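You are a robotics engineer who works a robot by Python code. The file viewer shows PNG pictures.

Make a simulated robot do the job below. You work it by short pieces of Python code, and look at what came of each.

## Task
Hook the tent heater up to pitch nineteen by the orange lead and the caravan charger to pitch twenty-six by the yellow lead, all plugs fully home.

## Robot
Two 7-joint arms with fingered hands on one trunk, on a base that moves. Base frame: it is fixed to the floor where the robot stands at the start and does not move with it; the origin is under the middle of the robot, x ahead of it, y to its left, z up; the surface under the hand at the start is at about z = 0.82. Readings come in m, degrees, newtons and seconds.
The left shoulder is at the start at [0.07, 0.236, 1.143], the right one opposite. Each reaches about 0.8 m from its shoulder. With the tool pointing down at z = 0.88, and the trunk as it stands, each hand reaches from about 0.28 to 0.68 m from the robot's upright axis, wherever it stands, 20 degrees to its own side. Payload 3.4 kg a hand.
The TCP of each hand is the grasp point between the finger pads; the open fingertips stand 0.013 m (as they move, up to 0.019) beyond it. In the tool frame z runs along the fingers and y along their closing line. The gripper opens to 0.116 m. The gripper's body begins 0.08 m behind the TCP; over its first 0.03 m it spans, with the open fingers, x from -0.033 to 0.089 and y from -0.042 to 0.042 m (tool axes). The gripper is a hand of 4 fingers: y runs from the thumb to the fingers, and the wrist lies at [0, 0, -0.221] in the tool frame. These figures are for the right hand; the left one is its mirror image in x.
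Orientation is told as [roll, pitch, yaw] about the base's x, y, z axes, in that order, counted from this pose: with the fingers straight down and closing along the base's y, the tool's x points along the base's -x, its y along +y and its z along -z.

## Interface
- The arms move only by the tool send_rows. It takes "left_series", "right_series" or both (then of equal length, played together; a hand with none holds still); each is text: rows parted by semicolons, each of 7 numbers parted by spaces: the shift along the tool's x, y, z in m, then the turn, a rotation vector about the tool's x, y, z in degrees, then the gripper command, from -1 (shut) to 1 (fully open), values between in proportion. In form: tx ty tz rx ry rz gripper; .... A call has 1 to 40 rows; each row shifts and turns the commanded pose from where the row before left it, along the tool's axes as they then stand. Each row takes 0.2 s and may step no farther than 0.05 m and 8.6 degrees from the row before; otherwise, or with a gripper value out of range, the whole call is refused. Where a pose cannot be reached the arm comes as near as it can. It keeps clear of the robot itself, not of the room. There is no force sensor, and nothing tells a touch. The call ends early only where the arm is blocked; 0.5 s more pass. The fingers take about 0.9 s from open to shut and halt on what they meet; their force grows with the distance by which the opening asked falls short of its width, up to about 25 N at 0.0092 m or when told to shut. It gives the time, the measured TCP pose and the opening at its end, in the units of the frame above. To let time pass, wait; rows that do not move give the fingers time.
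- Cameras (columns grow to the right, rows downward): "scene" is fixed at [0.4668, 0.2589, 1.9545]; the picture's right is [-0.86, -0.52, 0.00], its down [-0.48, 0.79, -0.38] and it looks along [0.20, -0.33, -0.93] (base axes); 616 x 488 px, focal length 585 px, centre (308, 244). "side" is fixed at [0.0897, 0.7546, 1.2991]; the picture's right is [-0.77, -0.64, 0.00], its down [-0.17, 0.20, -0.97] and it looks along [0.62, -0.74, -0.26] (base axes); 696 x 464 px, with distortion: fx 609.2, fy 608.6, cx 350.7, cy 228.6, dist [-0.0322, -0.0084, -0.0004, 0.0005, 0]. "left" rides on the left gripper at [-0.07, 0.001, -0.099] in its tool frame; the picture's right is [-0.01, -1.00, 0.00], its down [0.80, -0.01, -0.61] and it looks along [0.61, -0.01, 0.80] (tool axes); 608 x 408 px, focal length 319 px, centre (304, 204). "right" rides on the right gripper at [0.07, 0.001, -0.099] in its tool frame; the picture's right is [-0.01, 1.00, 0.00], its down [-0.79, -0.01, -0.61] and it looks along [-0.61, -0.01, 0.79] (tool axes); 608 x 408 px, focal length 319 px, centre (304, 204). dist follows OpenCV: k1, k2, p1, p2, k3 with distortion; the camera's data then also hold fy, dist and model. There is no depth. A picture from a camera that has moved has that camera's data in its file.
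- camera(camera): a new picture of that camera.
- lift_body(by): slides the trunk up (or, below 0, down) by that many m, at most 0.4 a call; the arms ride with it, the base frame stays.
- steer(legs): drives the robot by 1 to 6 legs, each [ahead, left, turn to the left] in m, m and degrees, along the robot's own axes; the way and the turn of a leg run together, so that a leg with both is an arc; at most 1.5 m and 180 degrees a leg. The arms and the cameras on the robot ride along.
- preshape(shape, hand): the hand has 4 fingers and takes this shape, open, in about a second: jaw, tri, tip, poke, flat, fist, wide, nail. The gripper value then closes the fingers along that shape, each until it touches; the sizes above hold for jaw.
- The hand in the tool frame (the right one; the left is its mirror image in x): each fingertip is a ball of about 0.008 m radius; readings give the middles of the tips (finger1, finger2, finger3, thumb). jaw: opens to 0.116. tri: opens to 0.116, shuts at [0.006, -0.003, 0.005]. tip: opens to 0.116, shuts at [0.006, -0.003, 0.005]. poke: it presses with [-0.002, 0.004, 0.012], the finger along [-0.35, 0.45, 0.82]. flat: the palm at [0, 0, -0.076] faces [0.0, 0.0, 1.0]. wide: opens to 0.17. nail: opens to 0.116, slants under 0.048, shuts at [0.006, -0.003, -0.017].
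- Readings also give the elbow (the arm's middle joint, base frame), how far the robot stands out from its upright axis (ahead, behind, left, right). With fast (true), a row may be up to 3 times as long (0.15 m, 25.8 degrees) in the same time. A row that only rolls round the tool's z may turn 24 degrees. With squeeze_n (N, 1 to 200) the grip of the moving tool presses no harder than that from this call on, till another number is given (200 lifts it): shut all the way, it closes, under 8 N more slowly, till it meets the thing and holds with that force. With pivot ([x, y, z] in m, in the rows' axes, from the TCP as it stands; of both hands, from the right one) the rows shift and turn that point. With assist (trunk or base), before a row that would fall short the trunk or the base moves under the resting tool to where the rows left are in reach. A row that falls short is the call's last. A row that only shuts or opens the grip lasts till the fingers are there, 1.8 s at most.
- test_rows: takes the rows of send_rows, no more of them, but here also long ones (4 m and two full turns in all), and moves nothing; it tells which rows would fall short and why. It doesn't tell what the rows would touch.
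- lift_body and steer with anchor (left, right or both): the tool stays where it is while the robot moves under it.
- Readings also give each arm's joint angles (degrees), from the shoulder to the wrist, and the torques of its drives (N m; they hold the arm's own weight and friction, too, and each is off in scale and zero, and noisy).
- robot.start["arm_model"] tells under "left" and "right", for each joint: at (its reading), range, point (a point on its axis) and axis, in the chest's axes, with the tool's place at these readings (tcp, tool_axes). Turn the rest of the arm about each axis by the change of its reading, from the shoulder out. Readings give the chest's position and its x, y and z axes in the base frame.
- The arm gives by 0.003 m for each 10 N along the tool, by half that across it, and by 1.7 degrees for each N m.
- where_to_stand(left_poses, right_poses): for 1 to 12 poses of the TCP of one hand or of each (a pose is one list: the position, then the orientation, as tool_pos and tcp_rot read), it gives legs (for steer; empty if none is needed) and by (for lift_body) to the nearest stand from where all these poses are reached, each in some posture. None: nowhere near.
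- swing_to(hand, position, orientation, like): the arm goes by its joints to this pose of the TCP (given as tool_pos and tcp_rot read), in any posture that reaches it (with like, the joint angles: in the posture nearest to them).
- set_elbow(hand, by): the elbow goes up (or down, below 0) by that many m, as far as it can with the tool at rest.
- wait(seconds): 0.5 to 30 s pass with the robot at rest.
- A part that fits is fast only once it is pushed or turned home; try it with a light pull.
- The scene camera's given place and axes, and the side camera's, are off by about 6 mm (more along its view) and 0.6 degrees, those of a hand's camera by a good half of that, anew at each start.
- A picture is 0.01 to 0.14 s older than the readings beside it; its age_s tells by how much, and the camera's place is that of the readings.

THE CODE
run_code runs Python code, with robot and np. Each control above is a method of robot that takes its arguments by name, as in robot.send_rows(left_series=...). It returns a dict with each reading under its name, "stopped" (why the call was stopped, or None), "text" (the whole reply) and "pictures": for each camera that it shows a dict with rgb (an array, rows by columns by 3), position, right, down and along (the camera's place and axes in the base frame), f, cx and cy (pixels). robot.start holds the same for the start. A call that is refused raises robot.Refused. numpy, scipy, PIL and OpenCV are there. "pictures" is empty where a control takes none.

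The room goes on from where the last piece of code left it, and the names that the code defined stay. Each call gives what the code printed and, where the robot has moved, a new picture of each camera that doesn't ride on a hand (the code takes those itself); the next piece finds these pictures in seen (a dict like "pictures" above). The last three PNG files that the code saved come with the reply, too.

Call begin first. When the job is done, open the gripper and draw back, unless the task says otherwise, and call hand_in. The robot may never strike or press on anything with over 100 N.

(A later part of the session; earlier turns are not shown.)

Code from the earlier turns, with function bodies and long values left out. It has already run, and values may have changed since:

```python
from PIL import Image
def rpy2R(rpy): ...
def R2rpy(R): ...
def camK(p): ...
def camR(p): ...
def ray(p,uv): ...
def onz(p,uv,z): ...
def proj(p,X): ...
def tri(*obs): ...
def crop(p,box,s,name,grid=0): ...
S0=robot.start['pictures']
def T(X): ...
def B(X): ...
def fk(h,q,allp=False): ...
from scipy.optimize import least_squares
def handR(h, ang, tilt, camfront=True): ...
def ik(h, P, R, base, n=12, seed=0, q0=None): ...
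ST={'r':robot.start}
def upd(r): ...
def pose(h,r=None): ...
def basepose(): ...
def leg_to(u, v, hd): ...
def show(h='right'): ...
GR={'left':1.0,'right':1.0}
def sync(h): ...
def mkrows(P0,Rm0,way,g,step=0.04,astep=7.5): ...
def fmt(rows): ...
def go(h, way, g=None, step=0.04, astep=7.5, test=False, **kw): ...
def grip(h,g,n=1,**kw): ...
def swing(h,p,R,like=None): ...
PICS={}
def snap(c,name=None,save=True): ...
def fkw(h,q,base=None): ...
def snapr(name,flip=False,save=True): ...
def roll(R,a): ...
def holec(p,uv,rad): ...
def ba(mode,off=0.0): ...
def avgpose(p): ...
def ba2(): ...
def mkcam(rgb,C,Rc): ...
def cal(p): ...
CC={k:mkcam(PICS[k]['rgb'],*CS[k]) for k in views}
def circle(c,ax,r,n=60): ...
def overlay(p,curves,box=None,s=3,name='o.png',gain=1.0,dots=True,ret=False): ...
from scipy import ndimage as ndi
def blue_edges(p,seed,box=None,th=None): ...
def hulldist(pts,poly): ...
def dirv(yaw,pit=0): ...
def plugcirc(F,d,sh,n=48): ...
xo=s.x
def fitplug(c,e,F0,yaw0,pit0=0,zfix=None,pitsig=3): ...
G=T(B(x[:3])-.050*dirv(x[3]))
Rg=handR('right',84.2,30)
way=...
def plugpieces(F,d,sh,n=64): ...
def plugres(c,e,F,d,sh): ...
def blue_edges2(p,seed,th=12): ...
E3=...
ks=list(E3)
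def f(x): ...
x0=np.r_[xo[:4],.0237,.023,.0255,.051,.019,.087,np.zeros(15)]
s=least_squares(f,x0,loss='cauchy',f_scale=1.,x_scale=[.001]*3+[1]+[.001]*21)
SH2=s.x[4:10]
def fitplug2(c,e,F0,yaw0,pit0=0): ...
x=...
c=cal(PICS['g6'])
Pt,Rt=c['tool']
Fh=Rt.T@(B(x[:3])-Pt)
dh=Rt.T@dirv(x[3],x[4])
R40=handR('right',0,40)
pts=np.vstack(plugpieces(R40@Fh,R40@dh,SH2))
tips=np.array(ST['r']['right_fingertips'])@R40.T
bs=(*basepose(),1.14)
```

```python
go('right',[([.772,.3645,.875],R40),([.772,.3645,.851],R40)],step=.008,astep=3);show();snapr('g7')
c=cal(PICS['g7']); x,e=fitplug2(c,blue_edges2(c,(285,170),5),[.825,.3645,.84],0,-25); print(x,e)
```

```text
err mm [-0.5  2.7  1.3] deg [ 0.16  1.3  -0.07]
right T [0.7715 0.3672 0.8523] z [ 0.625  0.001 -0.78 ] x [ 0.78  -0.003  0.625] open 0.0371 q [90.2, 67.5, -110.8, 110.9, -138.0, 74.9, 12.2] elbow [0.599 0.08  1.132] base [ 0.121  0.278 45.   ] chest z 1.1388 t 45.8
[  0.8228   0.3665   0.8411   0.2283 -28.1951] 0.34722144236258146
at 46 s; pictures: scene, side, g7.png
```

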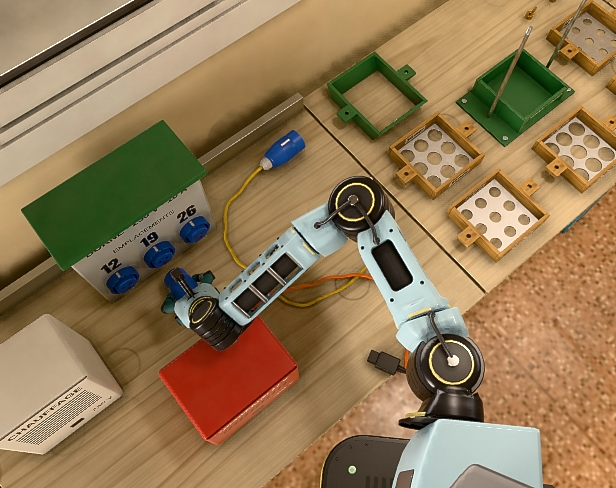

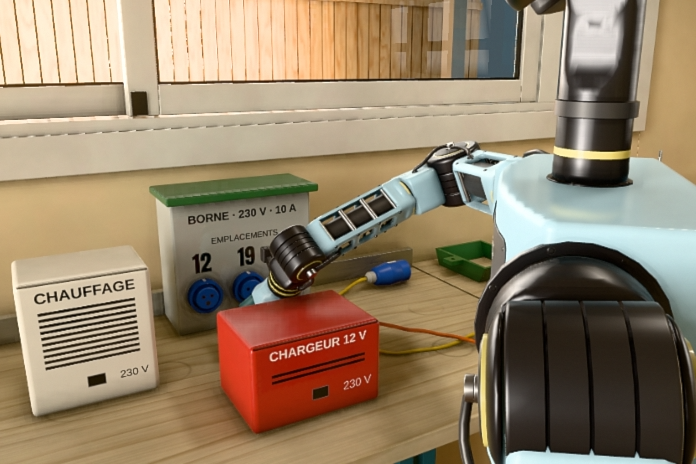

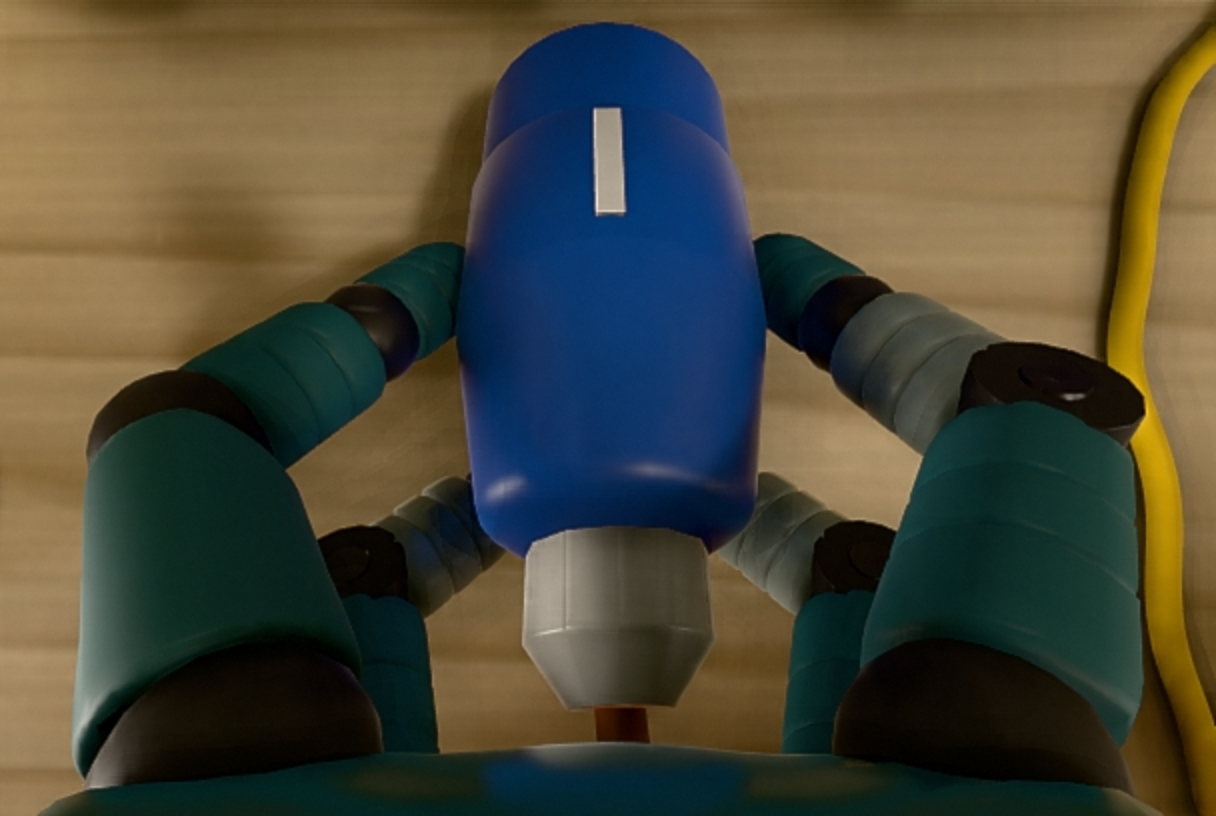

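```python
print(ST['r']['right_joint torques'])
go('right',[([.774,.3645,.856],handR('right',0,33))],step=.004,astep=2);show()
print(ST['r']['right_joint torques'])
def cmp(cam,box,s,name):
    a=np.array(Image.fromarray(S0[cam]['rgb']).crop(box).resize(((box[2]-box[0])*s,(box[3]-box[1])*s),Image.BICUBIC))
    p=snap(cam); b=np.array(Image.fromarray(p['rgb']).crop(box).resize(((box[2]-box[0])*s,(box[3]-box[1])*s),Image.BICUBIC))
    Image.fromarray(np.hstack([b,np.clip(np.abs(a.astype(int)-b)*3,0,255).astype(np.uint8)])).save(name)
cmp('side',(200,230,400,440),3,'a.png'); cmp('scene',(140,260,420,460),2,'b.png')
```

```text
[7.97, -0.98, 5.2, 0.54, -0.39, 0.08, 0.04]
err mm [-6.   2.2 -0.4] deg [ 0.08 -0.3  -0.25]
right T [0.768  0.3667 0.8556] z [ 0.549 -0.001 -0.836] x [ 0.836 -0.004  0.549] open 0.0355 q [91.2, 68.0, -109.0, 108.6, -130.2, 73.8, 6.9] elbow [0.6   0.082 1.133] base [ 0.12   0.278 45.   ] chest z 1.1384 t 47.1
[12.99, 1.88, 7.73, -4.19, -2.38, 0.39, 0.01]
at 47 s; pictures: scene, side, a.png, b.png
```

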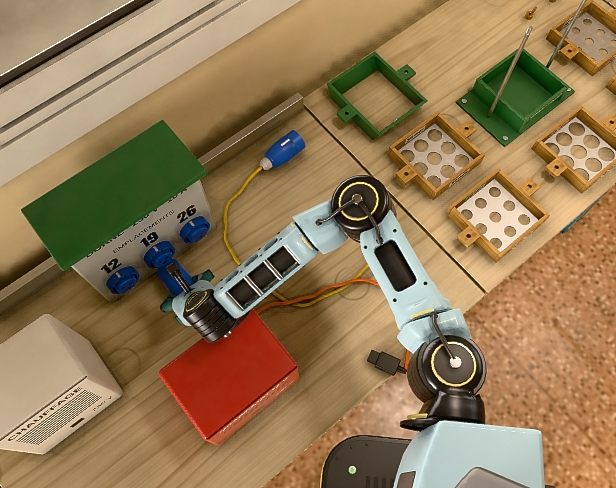

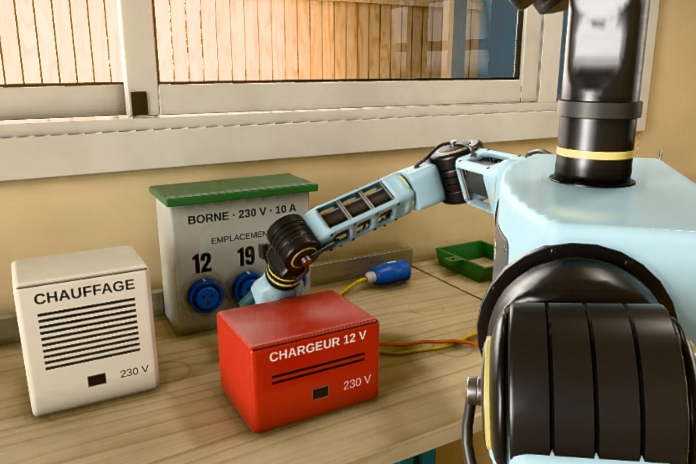

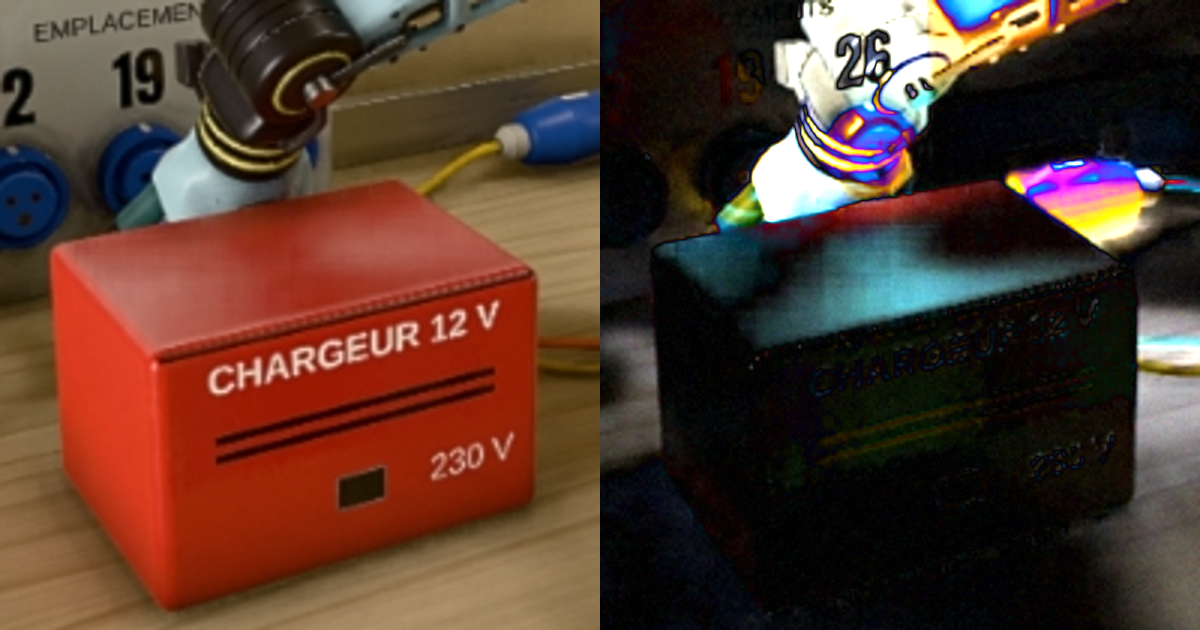

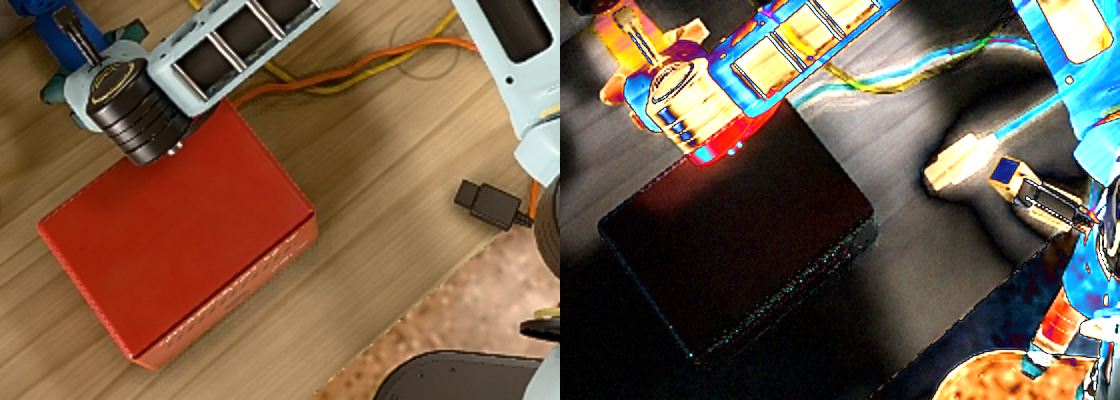

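```python
R33=handR('right',0,33)
go('right',[([.770,.3645,.857],R33)],step=.004)
rows=[[0]*6+[g] for g in np.linspace(-.9,-.34,5)]
r=upd(robot.send_rows(right_series=fmt(rows))); GR['right']=-.34; print(r['right_fingertips'])
go('right',[([.770,.3645,.848],R33)],step=.002); show(); snapr('g8')
c=cal(PICS['g8']); x,e=fitplug2(c,blue_edges2(c,(285,170),5),[.825,.3645,.84],0,-15); print(x,e)
```

```text
err mm [-2.9  2.5  0.2] deg [ 0.17 -0.2  -0.19]
[[0.0196, 0.0301, 0.0026], [-0.0183, 0.0059, -0.0017], [-0.0192, -0.0069, -0.0022], [0.0168, -0.0311, 0.0031]]
err mm [0.1 2.5 1.6] deg [ 0.25 -0.2  -0.34]
right T [0.7701 0.367  0.8496] z [ 0.548  0.    -0.837] x [ 0.837 -0.007  0.548] open 0.0386 q [90.4, 68.0, -109.1, 108.6, -131.0, 73.3, 7.7] elbow [0.601 0.078 1.131] base [ 0.121  0.278 45.   ] chest z 1.1395 t 51.0
[  0.8499   0.366    0.8418   0.265  -12.56  ] 0.28216579681682674
at 51 s; pictures: scene, side, g8.png
```

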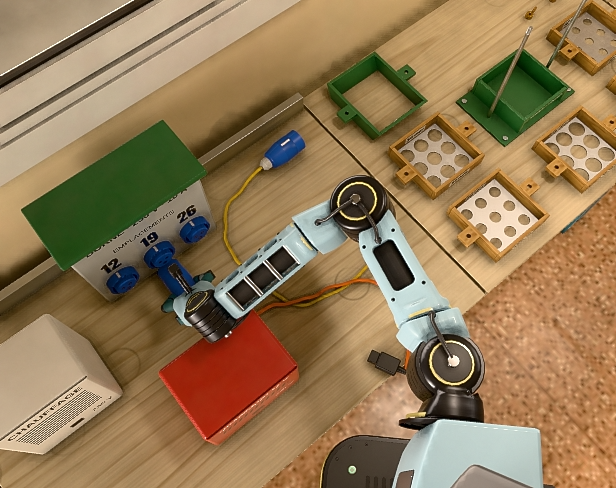

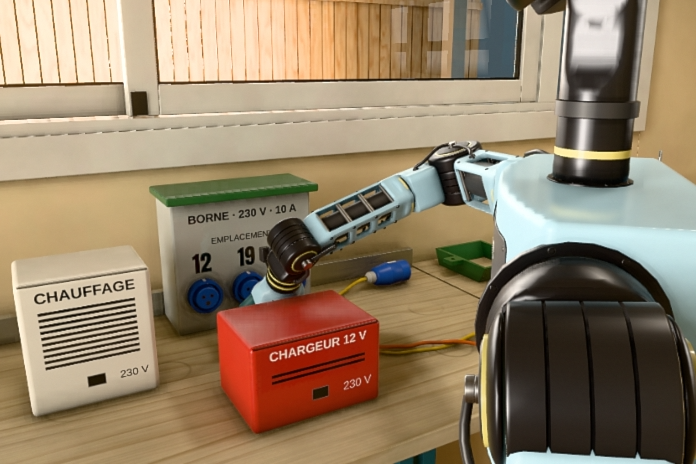

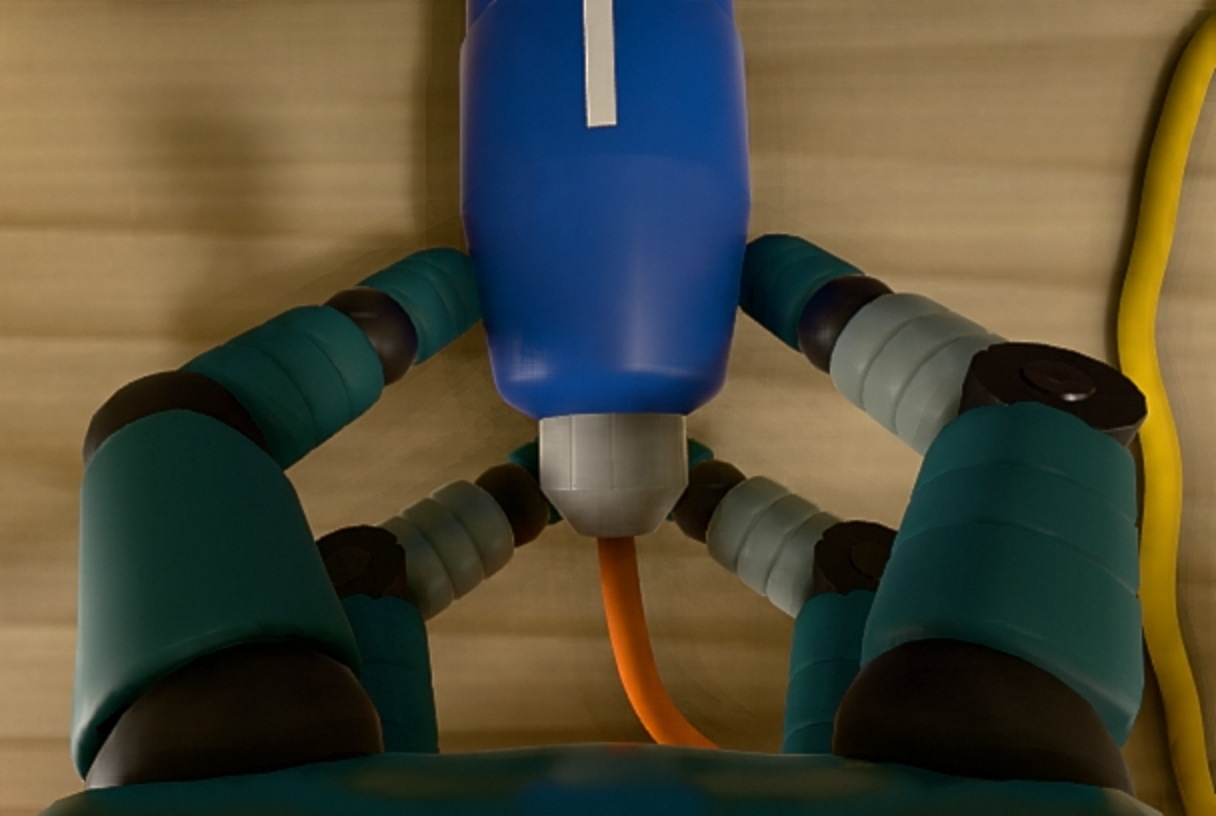

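```python
R25=handR('right',0,25)
go('right',[([.755,.3645,.849],handR('right',0,29)),([.745,.3645,.846],R25)],step=.005,astep=2); snapr('g9',save=False)
c=cal(PICS['g9']); x,e=fitplug2(c,blue_edges2(c,(285,100),5),[.825,.3645,.84],0,-10); print(x,e)
rows=[[0]*6+[g] for g in np.linspace(-.25,.25,8)]
r=upd(robot.send_rows(right_series=fmt(rows))); GR['right']=.25; print(r['right_fingertips'])
snapr('g10')
c=cal(PICS['g10']); x,e=fitplug2(c,blue_edges2(c,(285,100),5),[.825,.3645,.845],0,0); print(x,e)
```

```text
err mm [0.6 0.8 0. ] deg [ 0.  -0.5 -0. ]
[ 0.8284  0.3659  0.8457  0.5958 -7.0457] 0.5356767647418224
[[0.0195, 0.044, 0.005], [-0.0191, 0.0437, 0.0053], [-0.0192, -0.0439, 0.0054], [0.0184, -0.0438, 0.0037]]
[ 0.8282  0.408   0.8475 35.8011  1.7303] 0.4820546415243854
at 56 s; pictures: scene, side, g10.png
```

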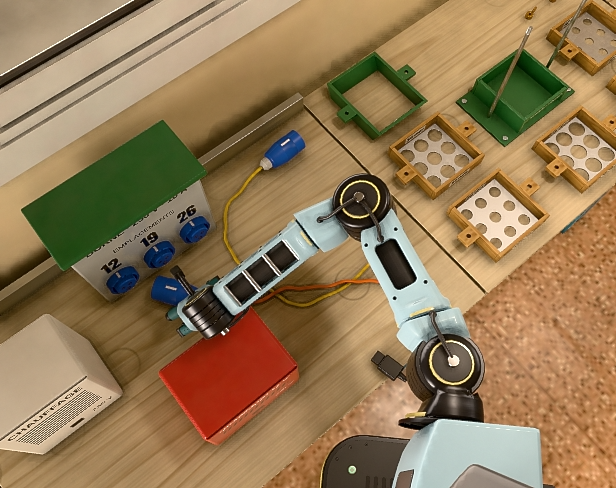

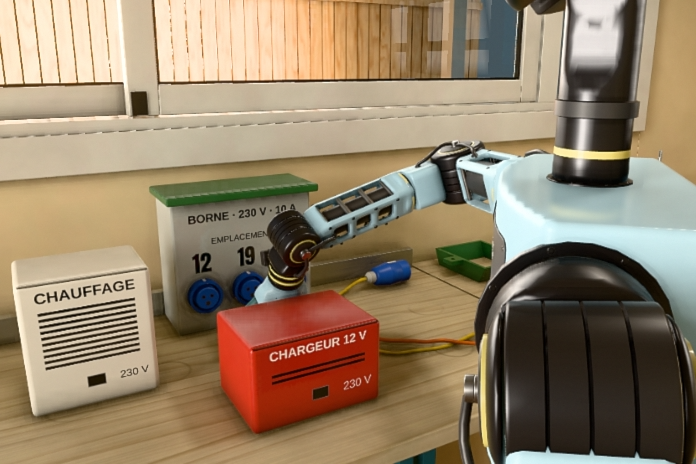

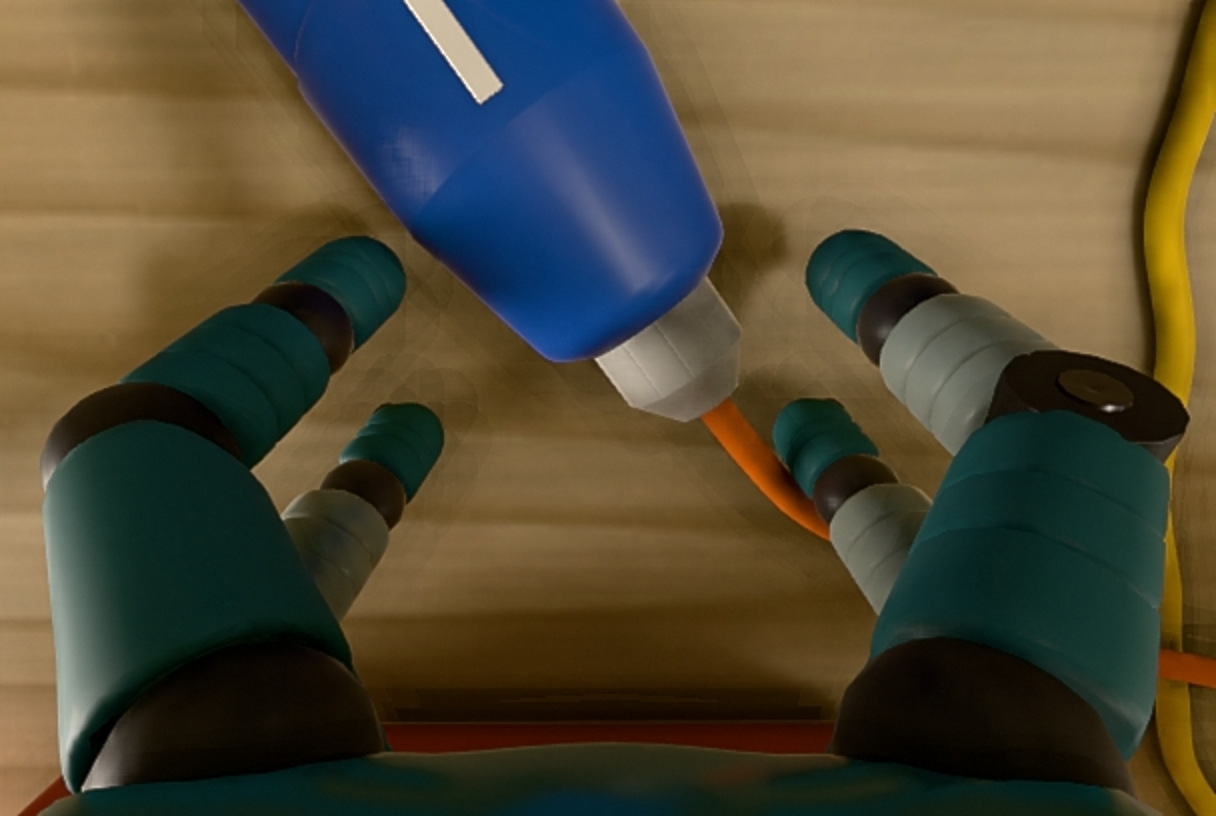

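```python
go('right',[([.745,.3645,.88],R25),([.745,.3645,.96],R25)],step=.01); snapr('g11')
show()
```

```text
err mm [-1.4  2.1  0.8] deg [-0.  -0.3 -0.1]
right T [0.7436 0.3666 0.9608] z [ 0.427 -0.001 -0.904] x [ 0.904 -0.002  0.427] open 0.0717 q [102.6, 71.0, -100.2, 111.9, -110.8, 88.2, -4.0] elbow [0.596 0.068 1.157] base [ 0.121  0.278 45.   ] chest z 1.1382 t 58.7
at 59 s; pictures: scene, side, g11.png
```

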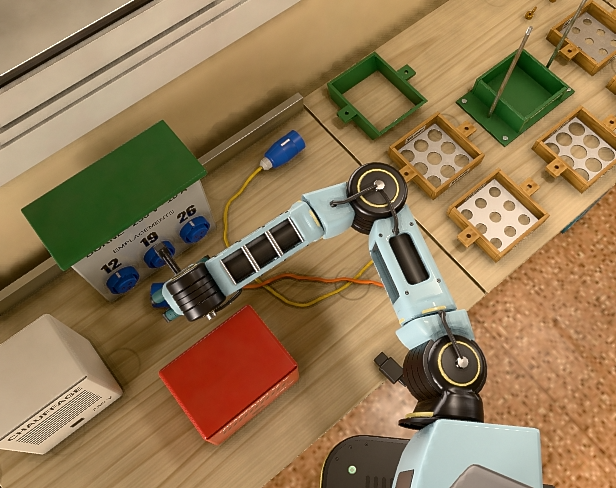

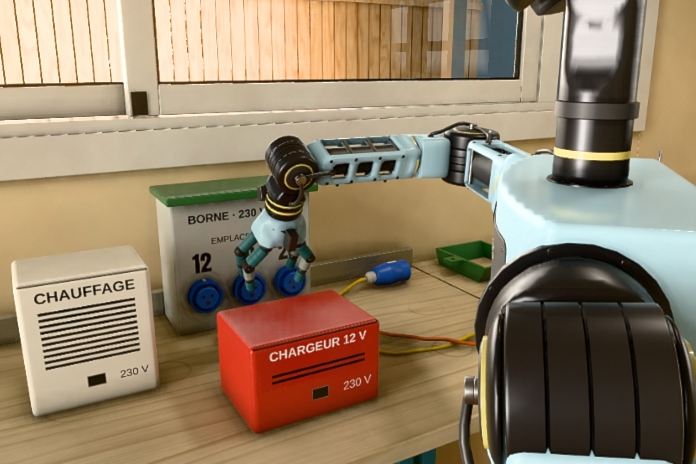

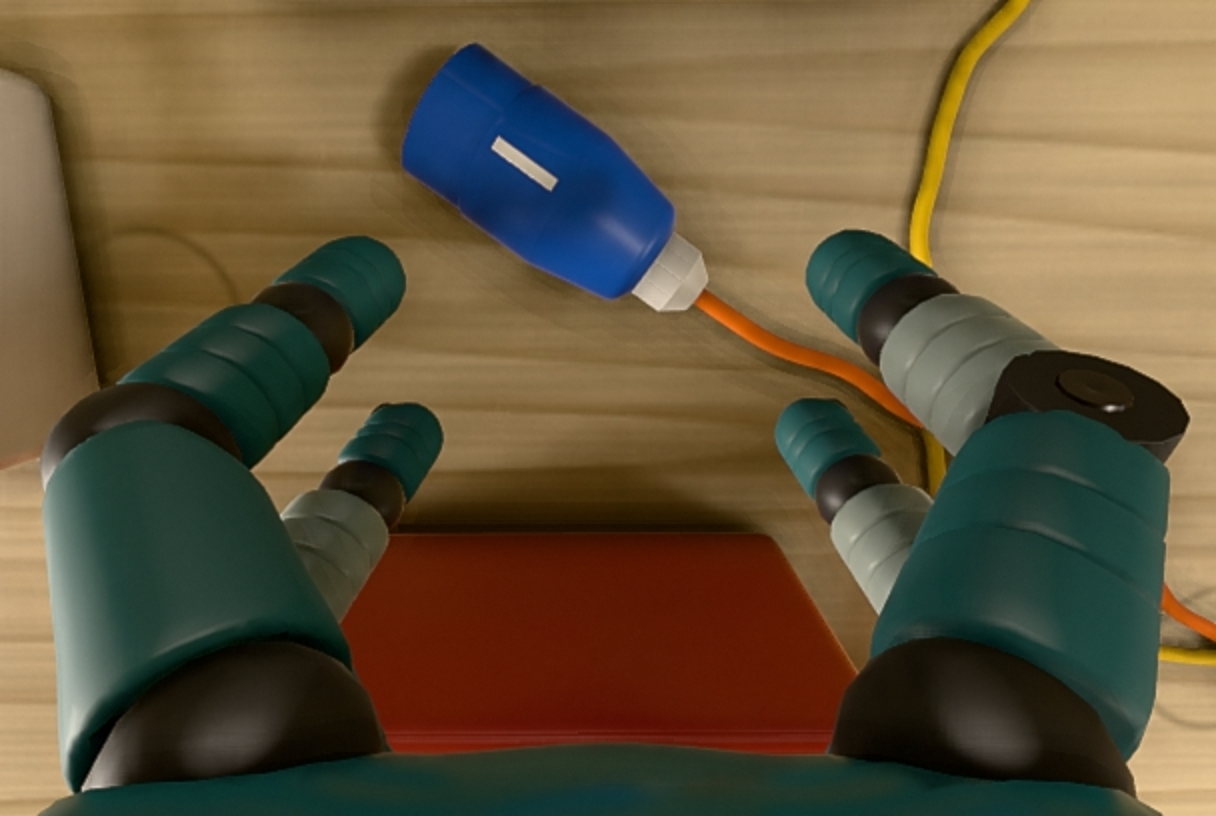

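```python
way=[([.72,.30,1.02],handR('right',0,15)),([.66,.20,1.03],handR('right',10,5))]
print(go('right',way,test=True))
go('right',way);show();snapr('g12')
```

```text
every row is in reach
right fingertips at the last pose, as now bent (base frame): [[0.699, -0.083, 1.027], [0.662, -0.077, 1.024], [0.678, 0.01, 1.024], [0.715, 0.003, 1.028]]
err mm [-0.7  2.9  1.9] deg [-0.  -0.  -0.3]
right T [0.6593 0.2029 1.0319] z [ 0.086  0.015 -0.996] x [0.982 0.168 0.087] open 0.072 q [115.9, 101.5, -90.1, 123.7, -84.2, 111.1, -32.0] elbow [ 0.514 -0.05   1.124] base [ 0.121  0.278 45.   ] chest z 1.1372 t 60.5
at 60 s; pictures: scene, side, g12.png
```

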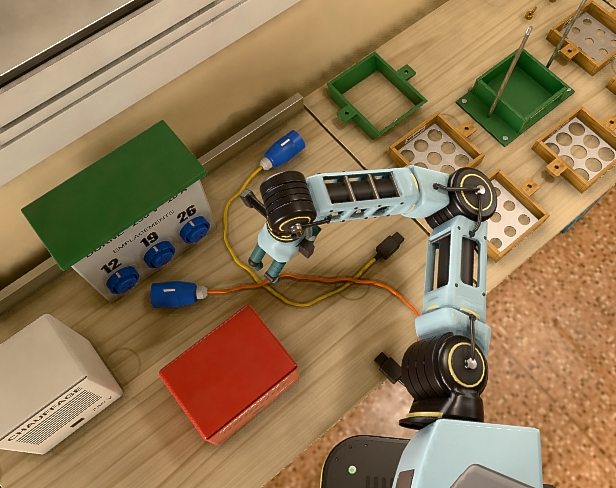

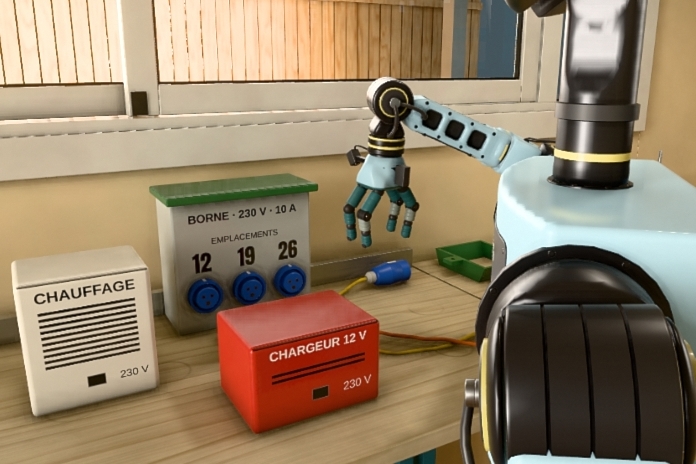

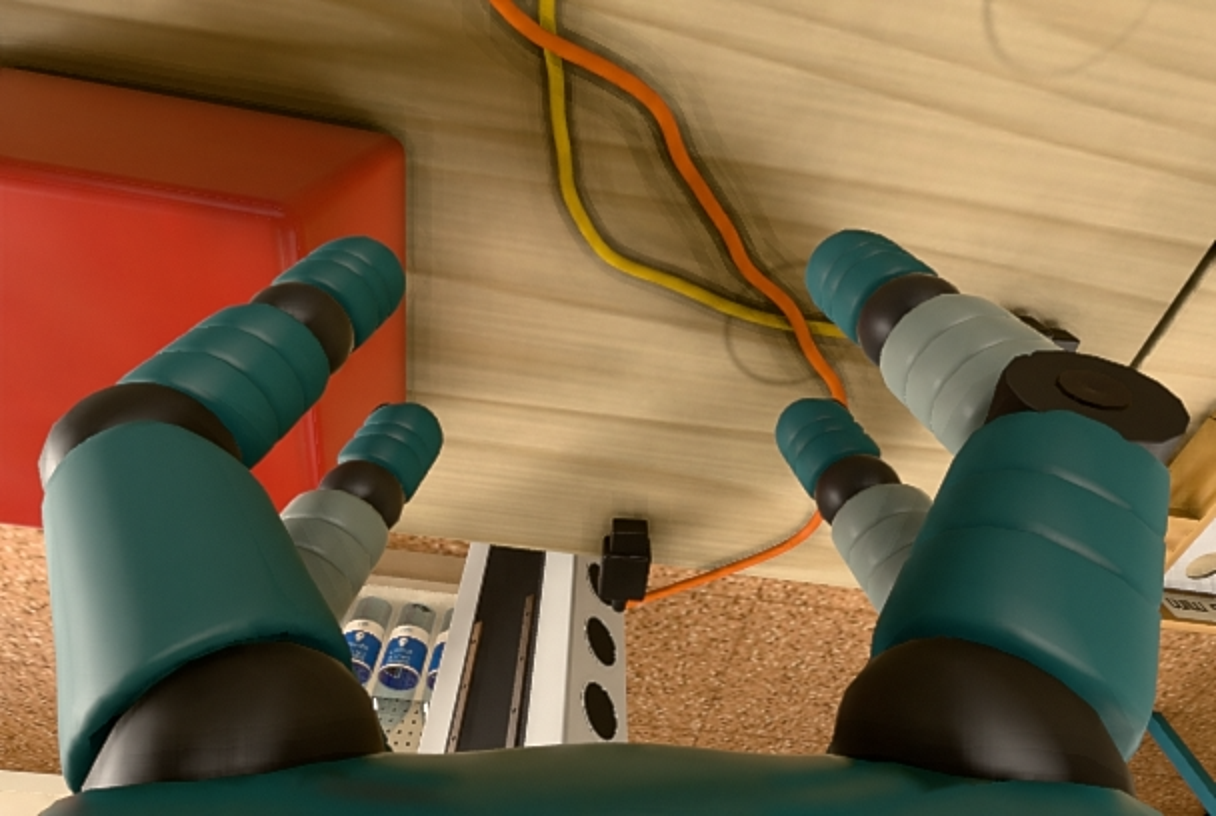

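```python
c=cal(PICS['g12']); sc2=seen['scene']
crop(c,(270,230,370,330),9,'a.png',10); crop(sc2,(360,335,430,405),12,'b.png',10)
print('edge',[T(onz(c,uv,.8205)) for uv in [(200,266),(290,277),(340,282),(425,293)]])
for uv1,uv2 in [((315,260),(379,355)),((311,298),(398,378))]:
    X,e=tri((c,uv1),(sc2,uv2)); print(T(X),e)
for bs in [(0,.38,0,1.14),(-.03,.33,20,1.14),(0,.38,0,1.2)]:
    for cf in (True,False):
        print(bs,cf,ik('right',B([.40,.15,.84]),handR('right',10,0,cf),bs,n=5)[:2])
```

```text
edge [array([0.4002, 0.3016, 0.8205]), array([0.3992, 0.1794, 0.8205]), array([0.4007, 0.1092, 0.8205]), array([ 0.3985, -0.0158,  0.8205])]
[0.4435 0.1521 0.8295] [array([0.5, 0.1]), array([-0.3,  0.2])]
[0.3876 0.1518 0.8422] [array([-2.5, -0.7]), array([ 1.4, -1.2])]
(0, 0.38, 0, 1.14) True [(25.0, array([  70.,   63.,  -83.,  119., -103.,   85.,  -43.]), array([ 0.21, -0.09,  1.09])), (25.0, array([  79.,   63.,  -93.,  119., -100.,   81.,  -43.]), array([ 0.21, -0.09,  1.11]))]
(0, 0.38, 0, 1.14) False [(25.0, array([  71.,   63.,  -84.,  119., -103.,   85.,  137.]), array([ 0.21, -0.09,  1.09])), (25.0, array([  77.,   63.,  -90.,  119., -101.,   83.,  137.]), array([ 0.21, -0.09,  1.11]))]
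(-0.03, 0.33, 20, 1.14) True [(14.0, array([  51.,   86.,  -67.,  130., -102.,   80.,  -35.]), array([ 0.25, -0.11,  1.12])), (14.0, array([  51.,   86.,  -67.,  130., -102.,   80.,  -35.]), array([ 0.25, -0.11,  1.12]))]
(-0.03, 0.33, 20, 1.14) False [(14.0, array([  47.,   85.,  -63.,  130., -102.,   80.,  145.]), array([ 0.25, -0.11,  1.12])), (14.0, array([-30., 112.,   7., 130., -90.,  59., 147.]), array([ 0.27, -0.08,  1.22]))]
(0, 0.38, 0, 1.2) True [(29.0, array([  63.,   60.,  -86.,  115., -110.,   79.,  -44.]), array([ 0.21, -0.08,  1.13])), (29.0, array([  68.,   60.,  -91.,  115., -108.,   76.,  -43.]), array([ 0.22, -0.08,  1.14]))]
(0, 0.38, 0, 1.2) False [(29.0, array([  53.,   59.,  -74.,  115., -113.,   83.,  134.]), array([ 0.2 , -0.08,  1.11])), (29.0, array([  61.,   60.,  -83.,  115., -111.,   80.,  135.]), array([ 0.21, -0.08,  1.13]))]
at 60 s; pictures: a.png, b.png
```

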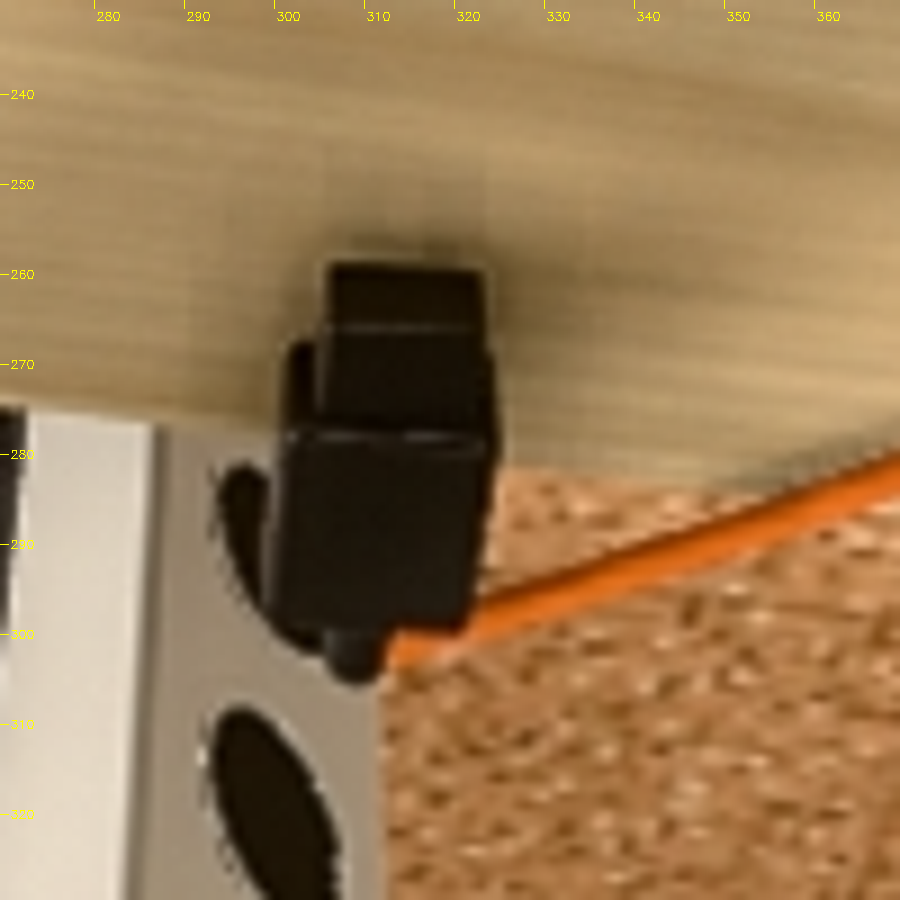

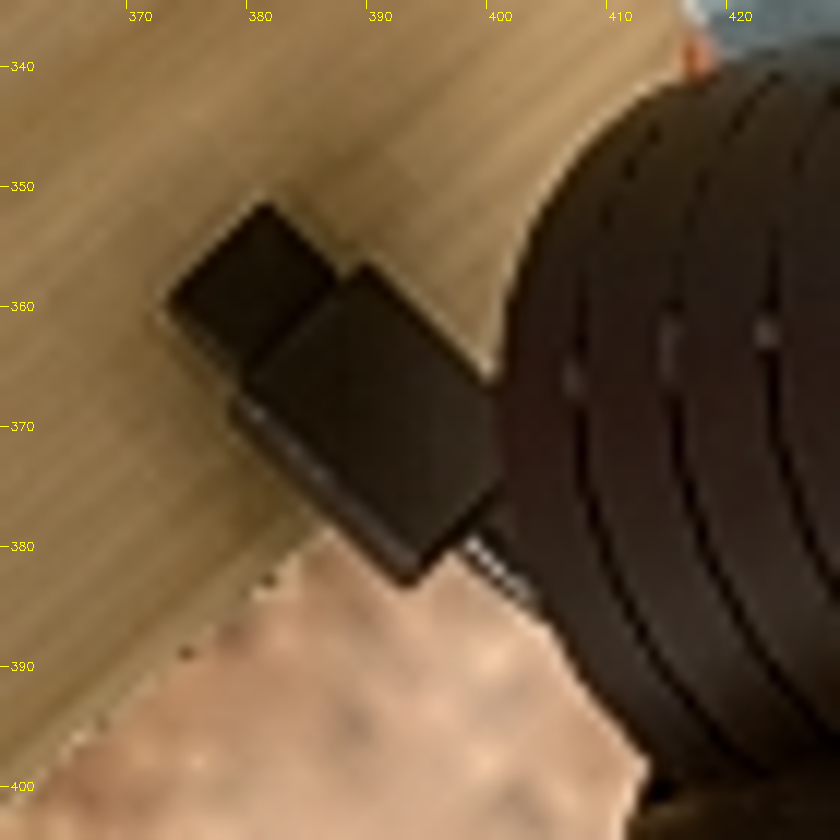

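```python
q=(-22,22,-15,35,-50,25,-20); P,Q,pts=fkw('left',q); print(P,pts[3]); swing('left',P,Q,like=q)
L=leg_to(0.0,.38,0);print(L)
r=upd(robot.steer(legs=L)); sync('right');sync('left');show();show('left')
```

```text
[-0.0452  0.5927  0.3905] [-0.1157  0.511   0.8891]
left T [-0.0432  0.5948  0.3909] z [ 0.401  0.047 -0.915] x [0.713 0.611 0.344] open 0.1158 q [-21.2, 22.3, -16.6, 33.7, -46.5, 25.4, -22.3] elbow [-0.11   0.515  0.888] base [ 0.121  0.278 45.   ] chest z 1.138 t 62.3
[[-0.013149983550503723, 0.15738650944958685, 0.0], [0.0, 0.0, -45.0]]
right T [ 0.3281 -0.0466  1.032 ] z [ 0.069 -0.048 -0.996] x [ 0.819 -0.567  0.084] open 0.072 q [115.8, 101.5, -90.2, 123.7, -84.3, 111.1, -32.0] elbow [ 0.048 -0.126  1.129] base [-0.001  0.379  0.7  ] chest z 1.1368 t 65.8
left T [0.0992 0.7253 0.391 ] z [ 0.318 -0.247 -0.916] x [ 0.938 -0.062  0.342] open 0.1158 q [-21.3, 22.3, -16.6, 33.6, -46.5, 25.5, -22.4] elbow [-0.007  0.714  0.886] base [-0.001  0.379  0.7  ] chest z 1.1368 t 65.8
at 66 s; pictures: scene, side
```

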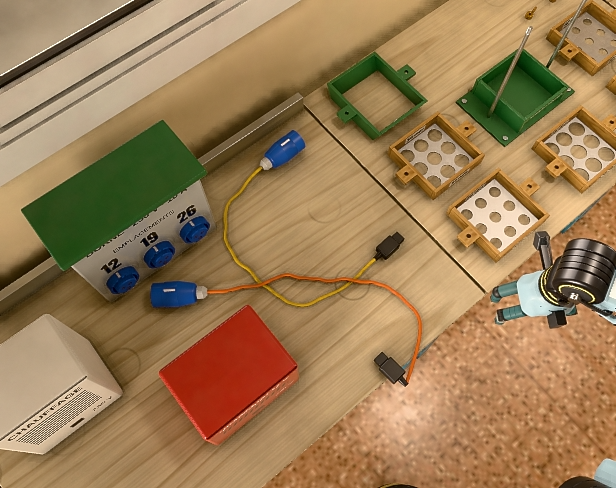

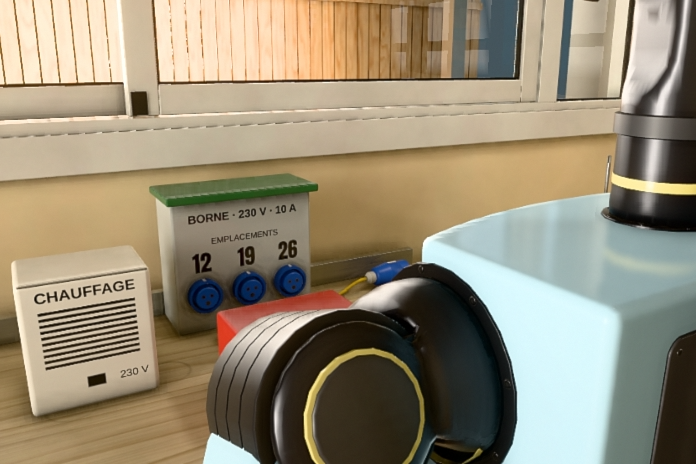

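```python
for shp in ['tip','tri']:
    r=upd(robot.preshape(shape=shp,hand='right')); print(shp,r['right_opening'],r['right_fingertips'])
    for g in [0,-.5]:
        grip('right',g,1)
    snapr(shp)
```

```text
tip 0.1156 [[0.0184, 0.0653, 0.0047], [-0.0188, 0.0654, 0.0055], [-0.0189, -0.0656, 0.0047], [0.0195, -0.0656, 0.0052]]
opening 0.0578 [[0.019, 0.0373, 0.0055], [-0.0194, 0.037, 0.0029], [-0.0191, -0.0369, 0.0051], [0.0191, -0.0364, 0.0045]]
opening 0.0295 [[0.0189, 0.0224, 0.0039], [-0.0189, 0.0229, 0.004], [-0.0189, -0.0215, 0.0036], [0.0189, -0.0223, 0.0034]]
tri 0.1141 [[0.0185, 0.0646, 0.0052], [-0.0186, 0.0658, 0.0052], [-0.0195, -0.0655, 0.0046], [0.0193, -0.065, 0.0049]]
opening 0.0581 [[0.0192, 0.0371, 0.0051], [-0.0197, 0.0368, 0.0045], [-0.0197, -0.0381, 0.0047], [0.0188, -0.0366, 0.0046]]
opening 0.0271 [[0.0193, 0.0226, 0.0043], [-0.019, 0.0207, 0.0036], [-0.0191, -0.0205, 0.0037], [0.0182, -0.0222, 0.0053]]
at 74 s; pictures: scene, side, tip.png, tri.png
```

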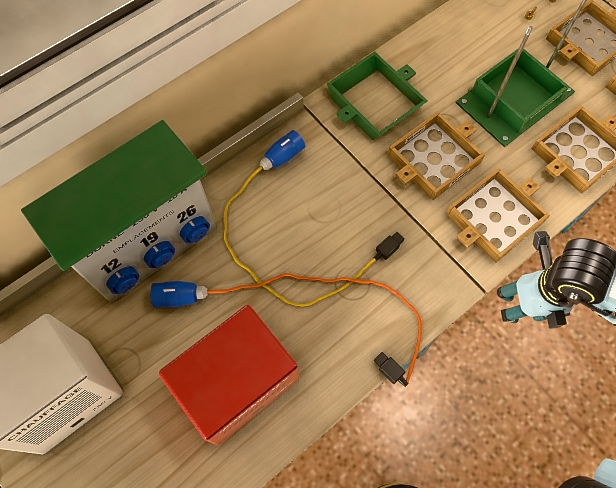

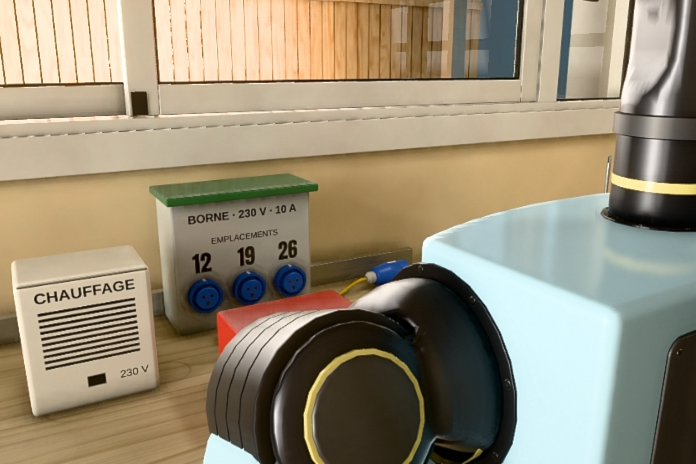

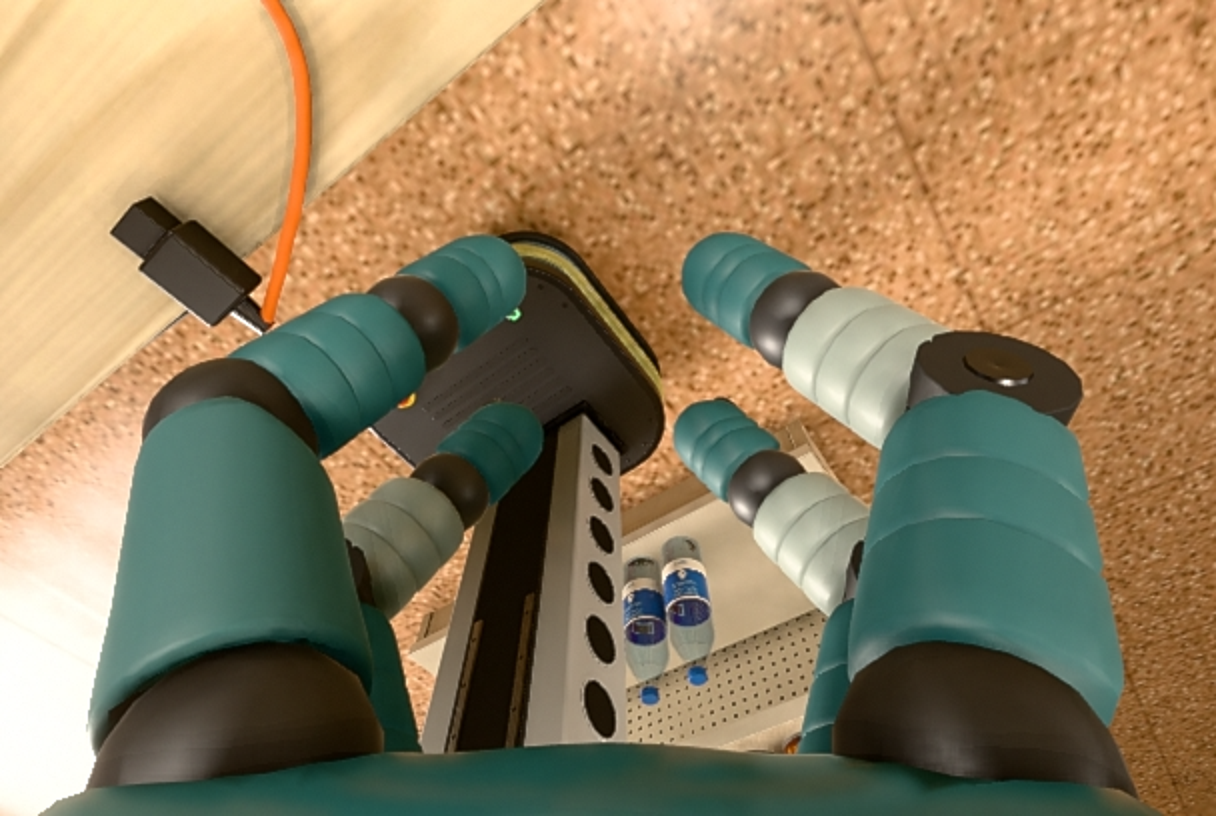

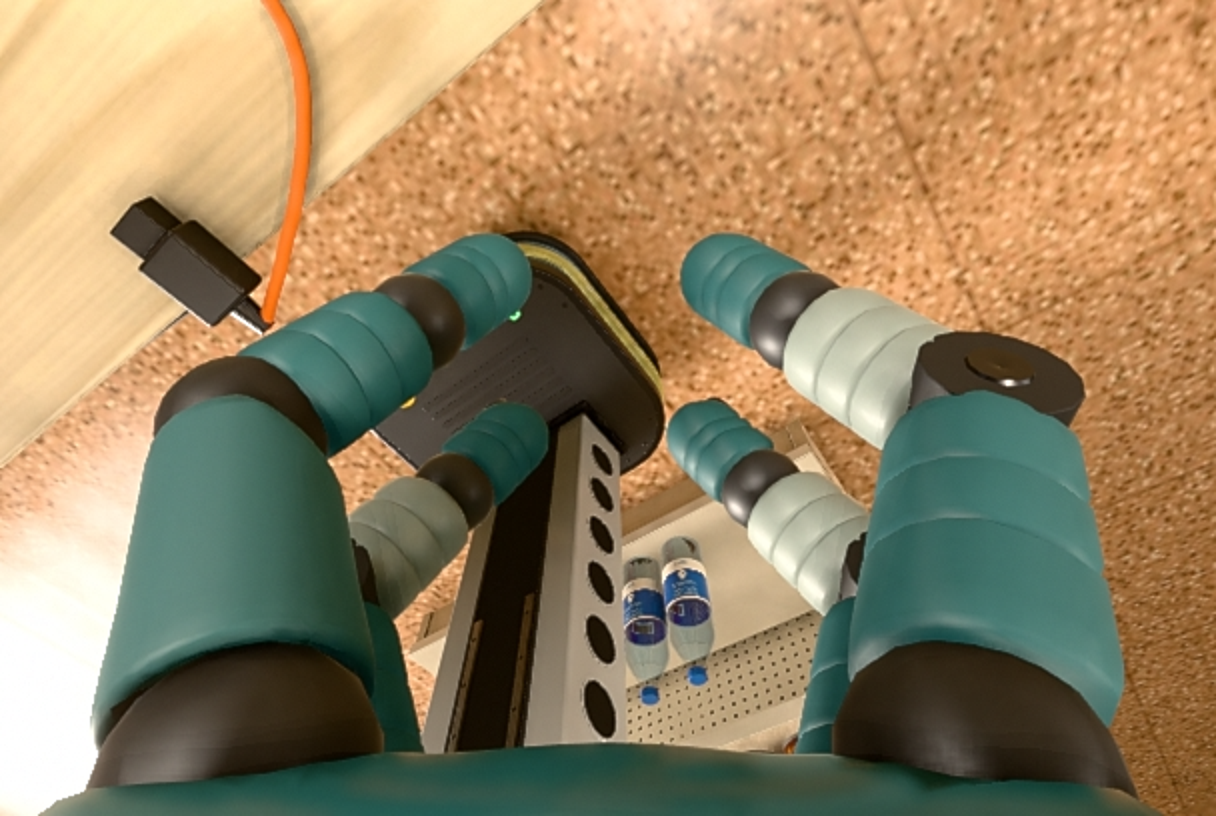

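```python
for g in [-.7,-.85,-1]: grip('right',g,1)
snapr('tri')
r=upd(robot.preshape(shape='nail',hand='right')); print(r['right_opening'],r['right_fingertips'])
for g in [-.2,-.5,-.75]: grip('right',g,1)
snapr('tip')
r=upd(robot.preshape(shape='jaw',hand='right')); GR['right']=1
```

```text
opening 0.0164 [[0.0187, 0.0157, 0.0043], [-0.0193, 0.0157, 0.0043], [-0.0186, -0.0149, 0.0047], [0.019, -0.0162, 0.0038]]
opening 0.008 [[0.0192, 0.0099, 0.0042], [-0.0186, 0.0091, 0.0037], [-0.0183, -0.0095, 0.0041], [0.0181, -0.0112, 0.0039]]
opening 0.0004 [[0.0182, 0.0053, 0.0039], [-0.0185, 0.0045, 0.0052], [-0.0191, -0.0049, 0.0032], [0.0194, -0.0039, 0.004]]
0.1157 [[0.0189, 0.0617, 0.0063], [-0.0186, 0.0626, 0.0061], [-0.0185, -0.0615, 0.0063], [0.0186, -0.0646, 0.0063]]
opening 0.048 [[0.0192, 0.0252, -0.0135], [-0.0206, 0.0277, -0.0117], [-0.0183, -0.0257, -0.0134], [0.0172, -0.0269, -0.0137]]
opening 0.0287 [[0.0194, 0.022, -0.0181], [-0.019, 0.0219, -0.0179], [-0.0189, -0.0222, -0.0175], [0.0181, -0.0224, -0.0182]]
opening 0.0148 [[0.0185, 0.0146, -0.0181], [-0.0185, 0.0136, -0.0181], [-0.0194, -0.0143, -0.0189], [0.0179, -0.0154, -0.0177]]
at 82 s; pictures: scene, side, tri.png, tip.png
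```

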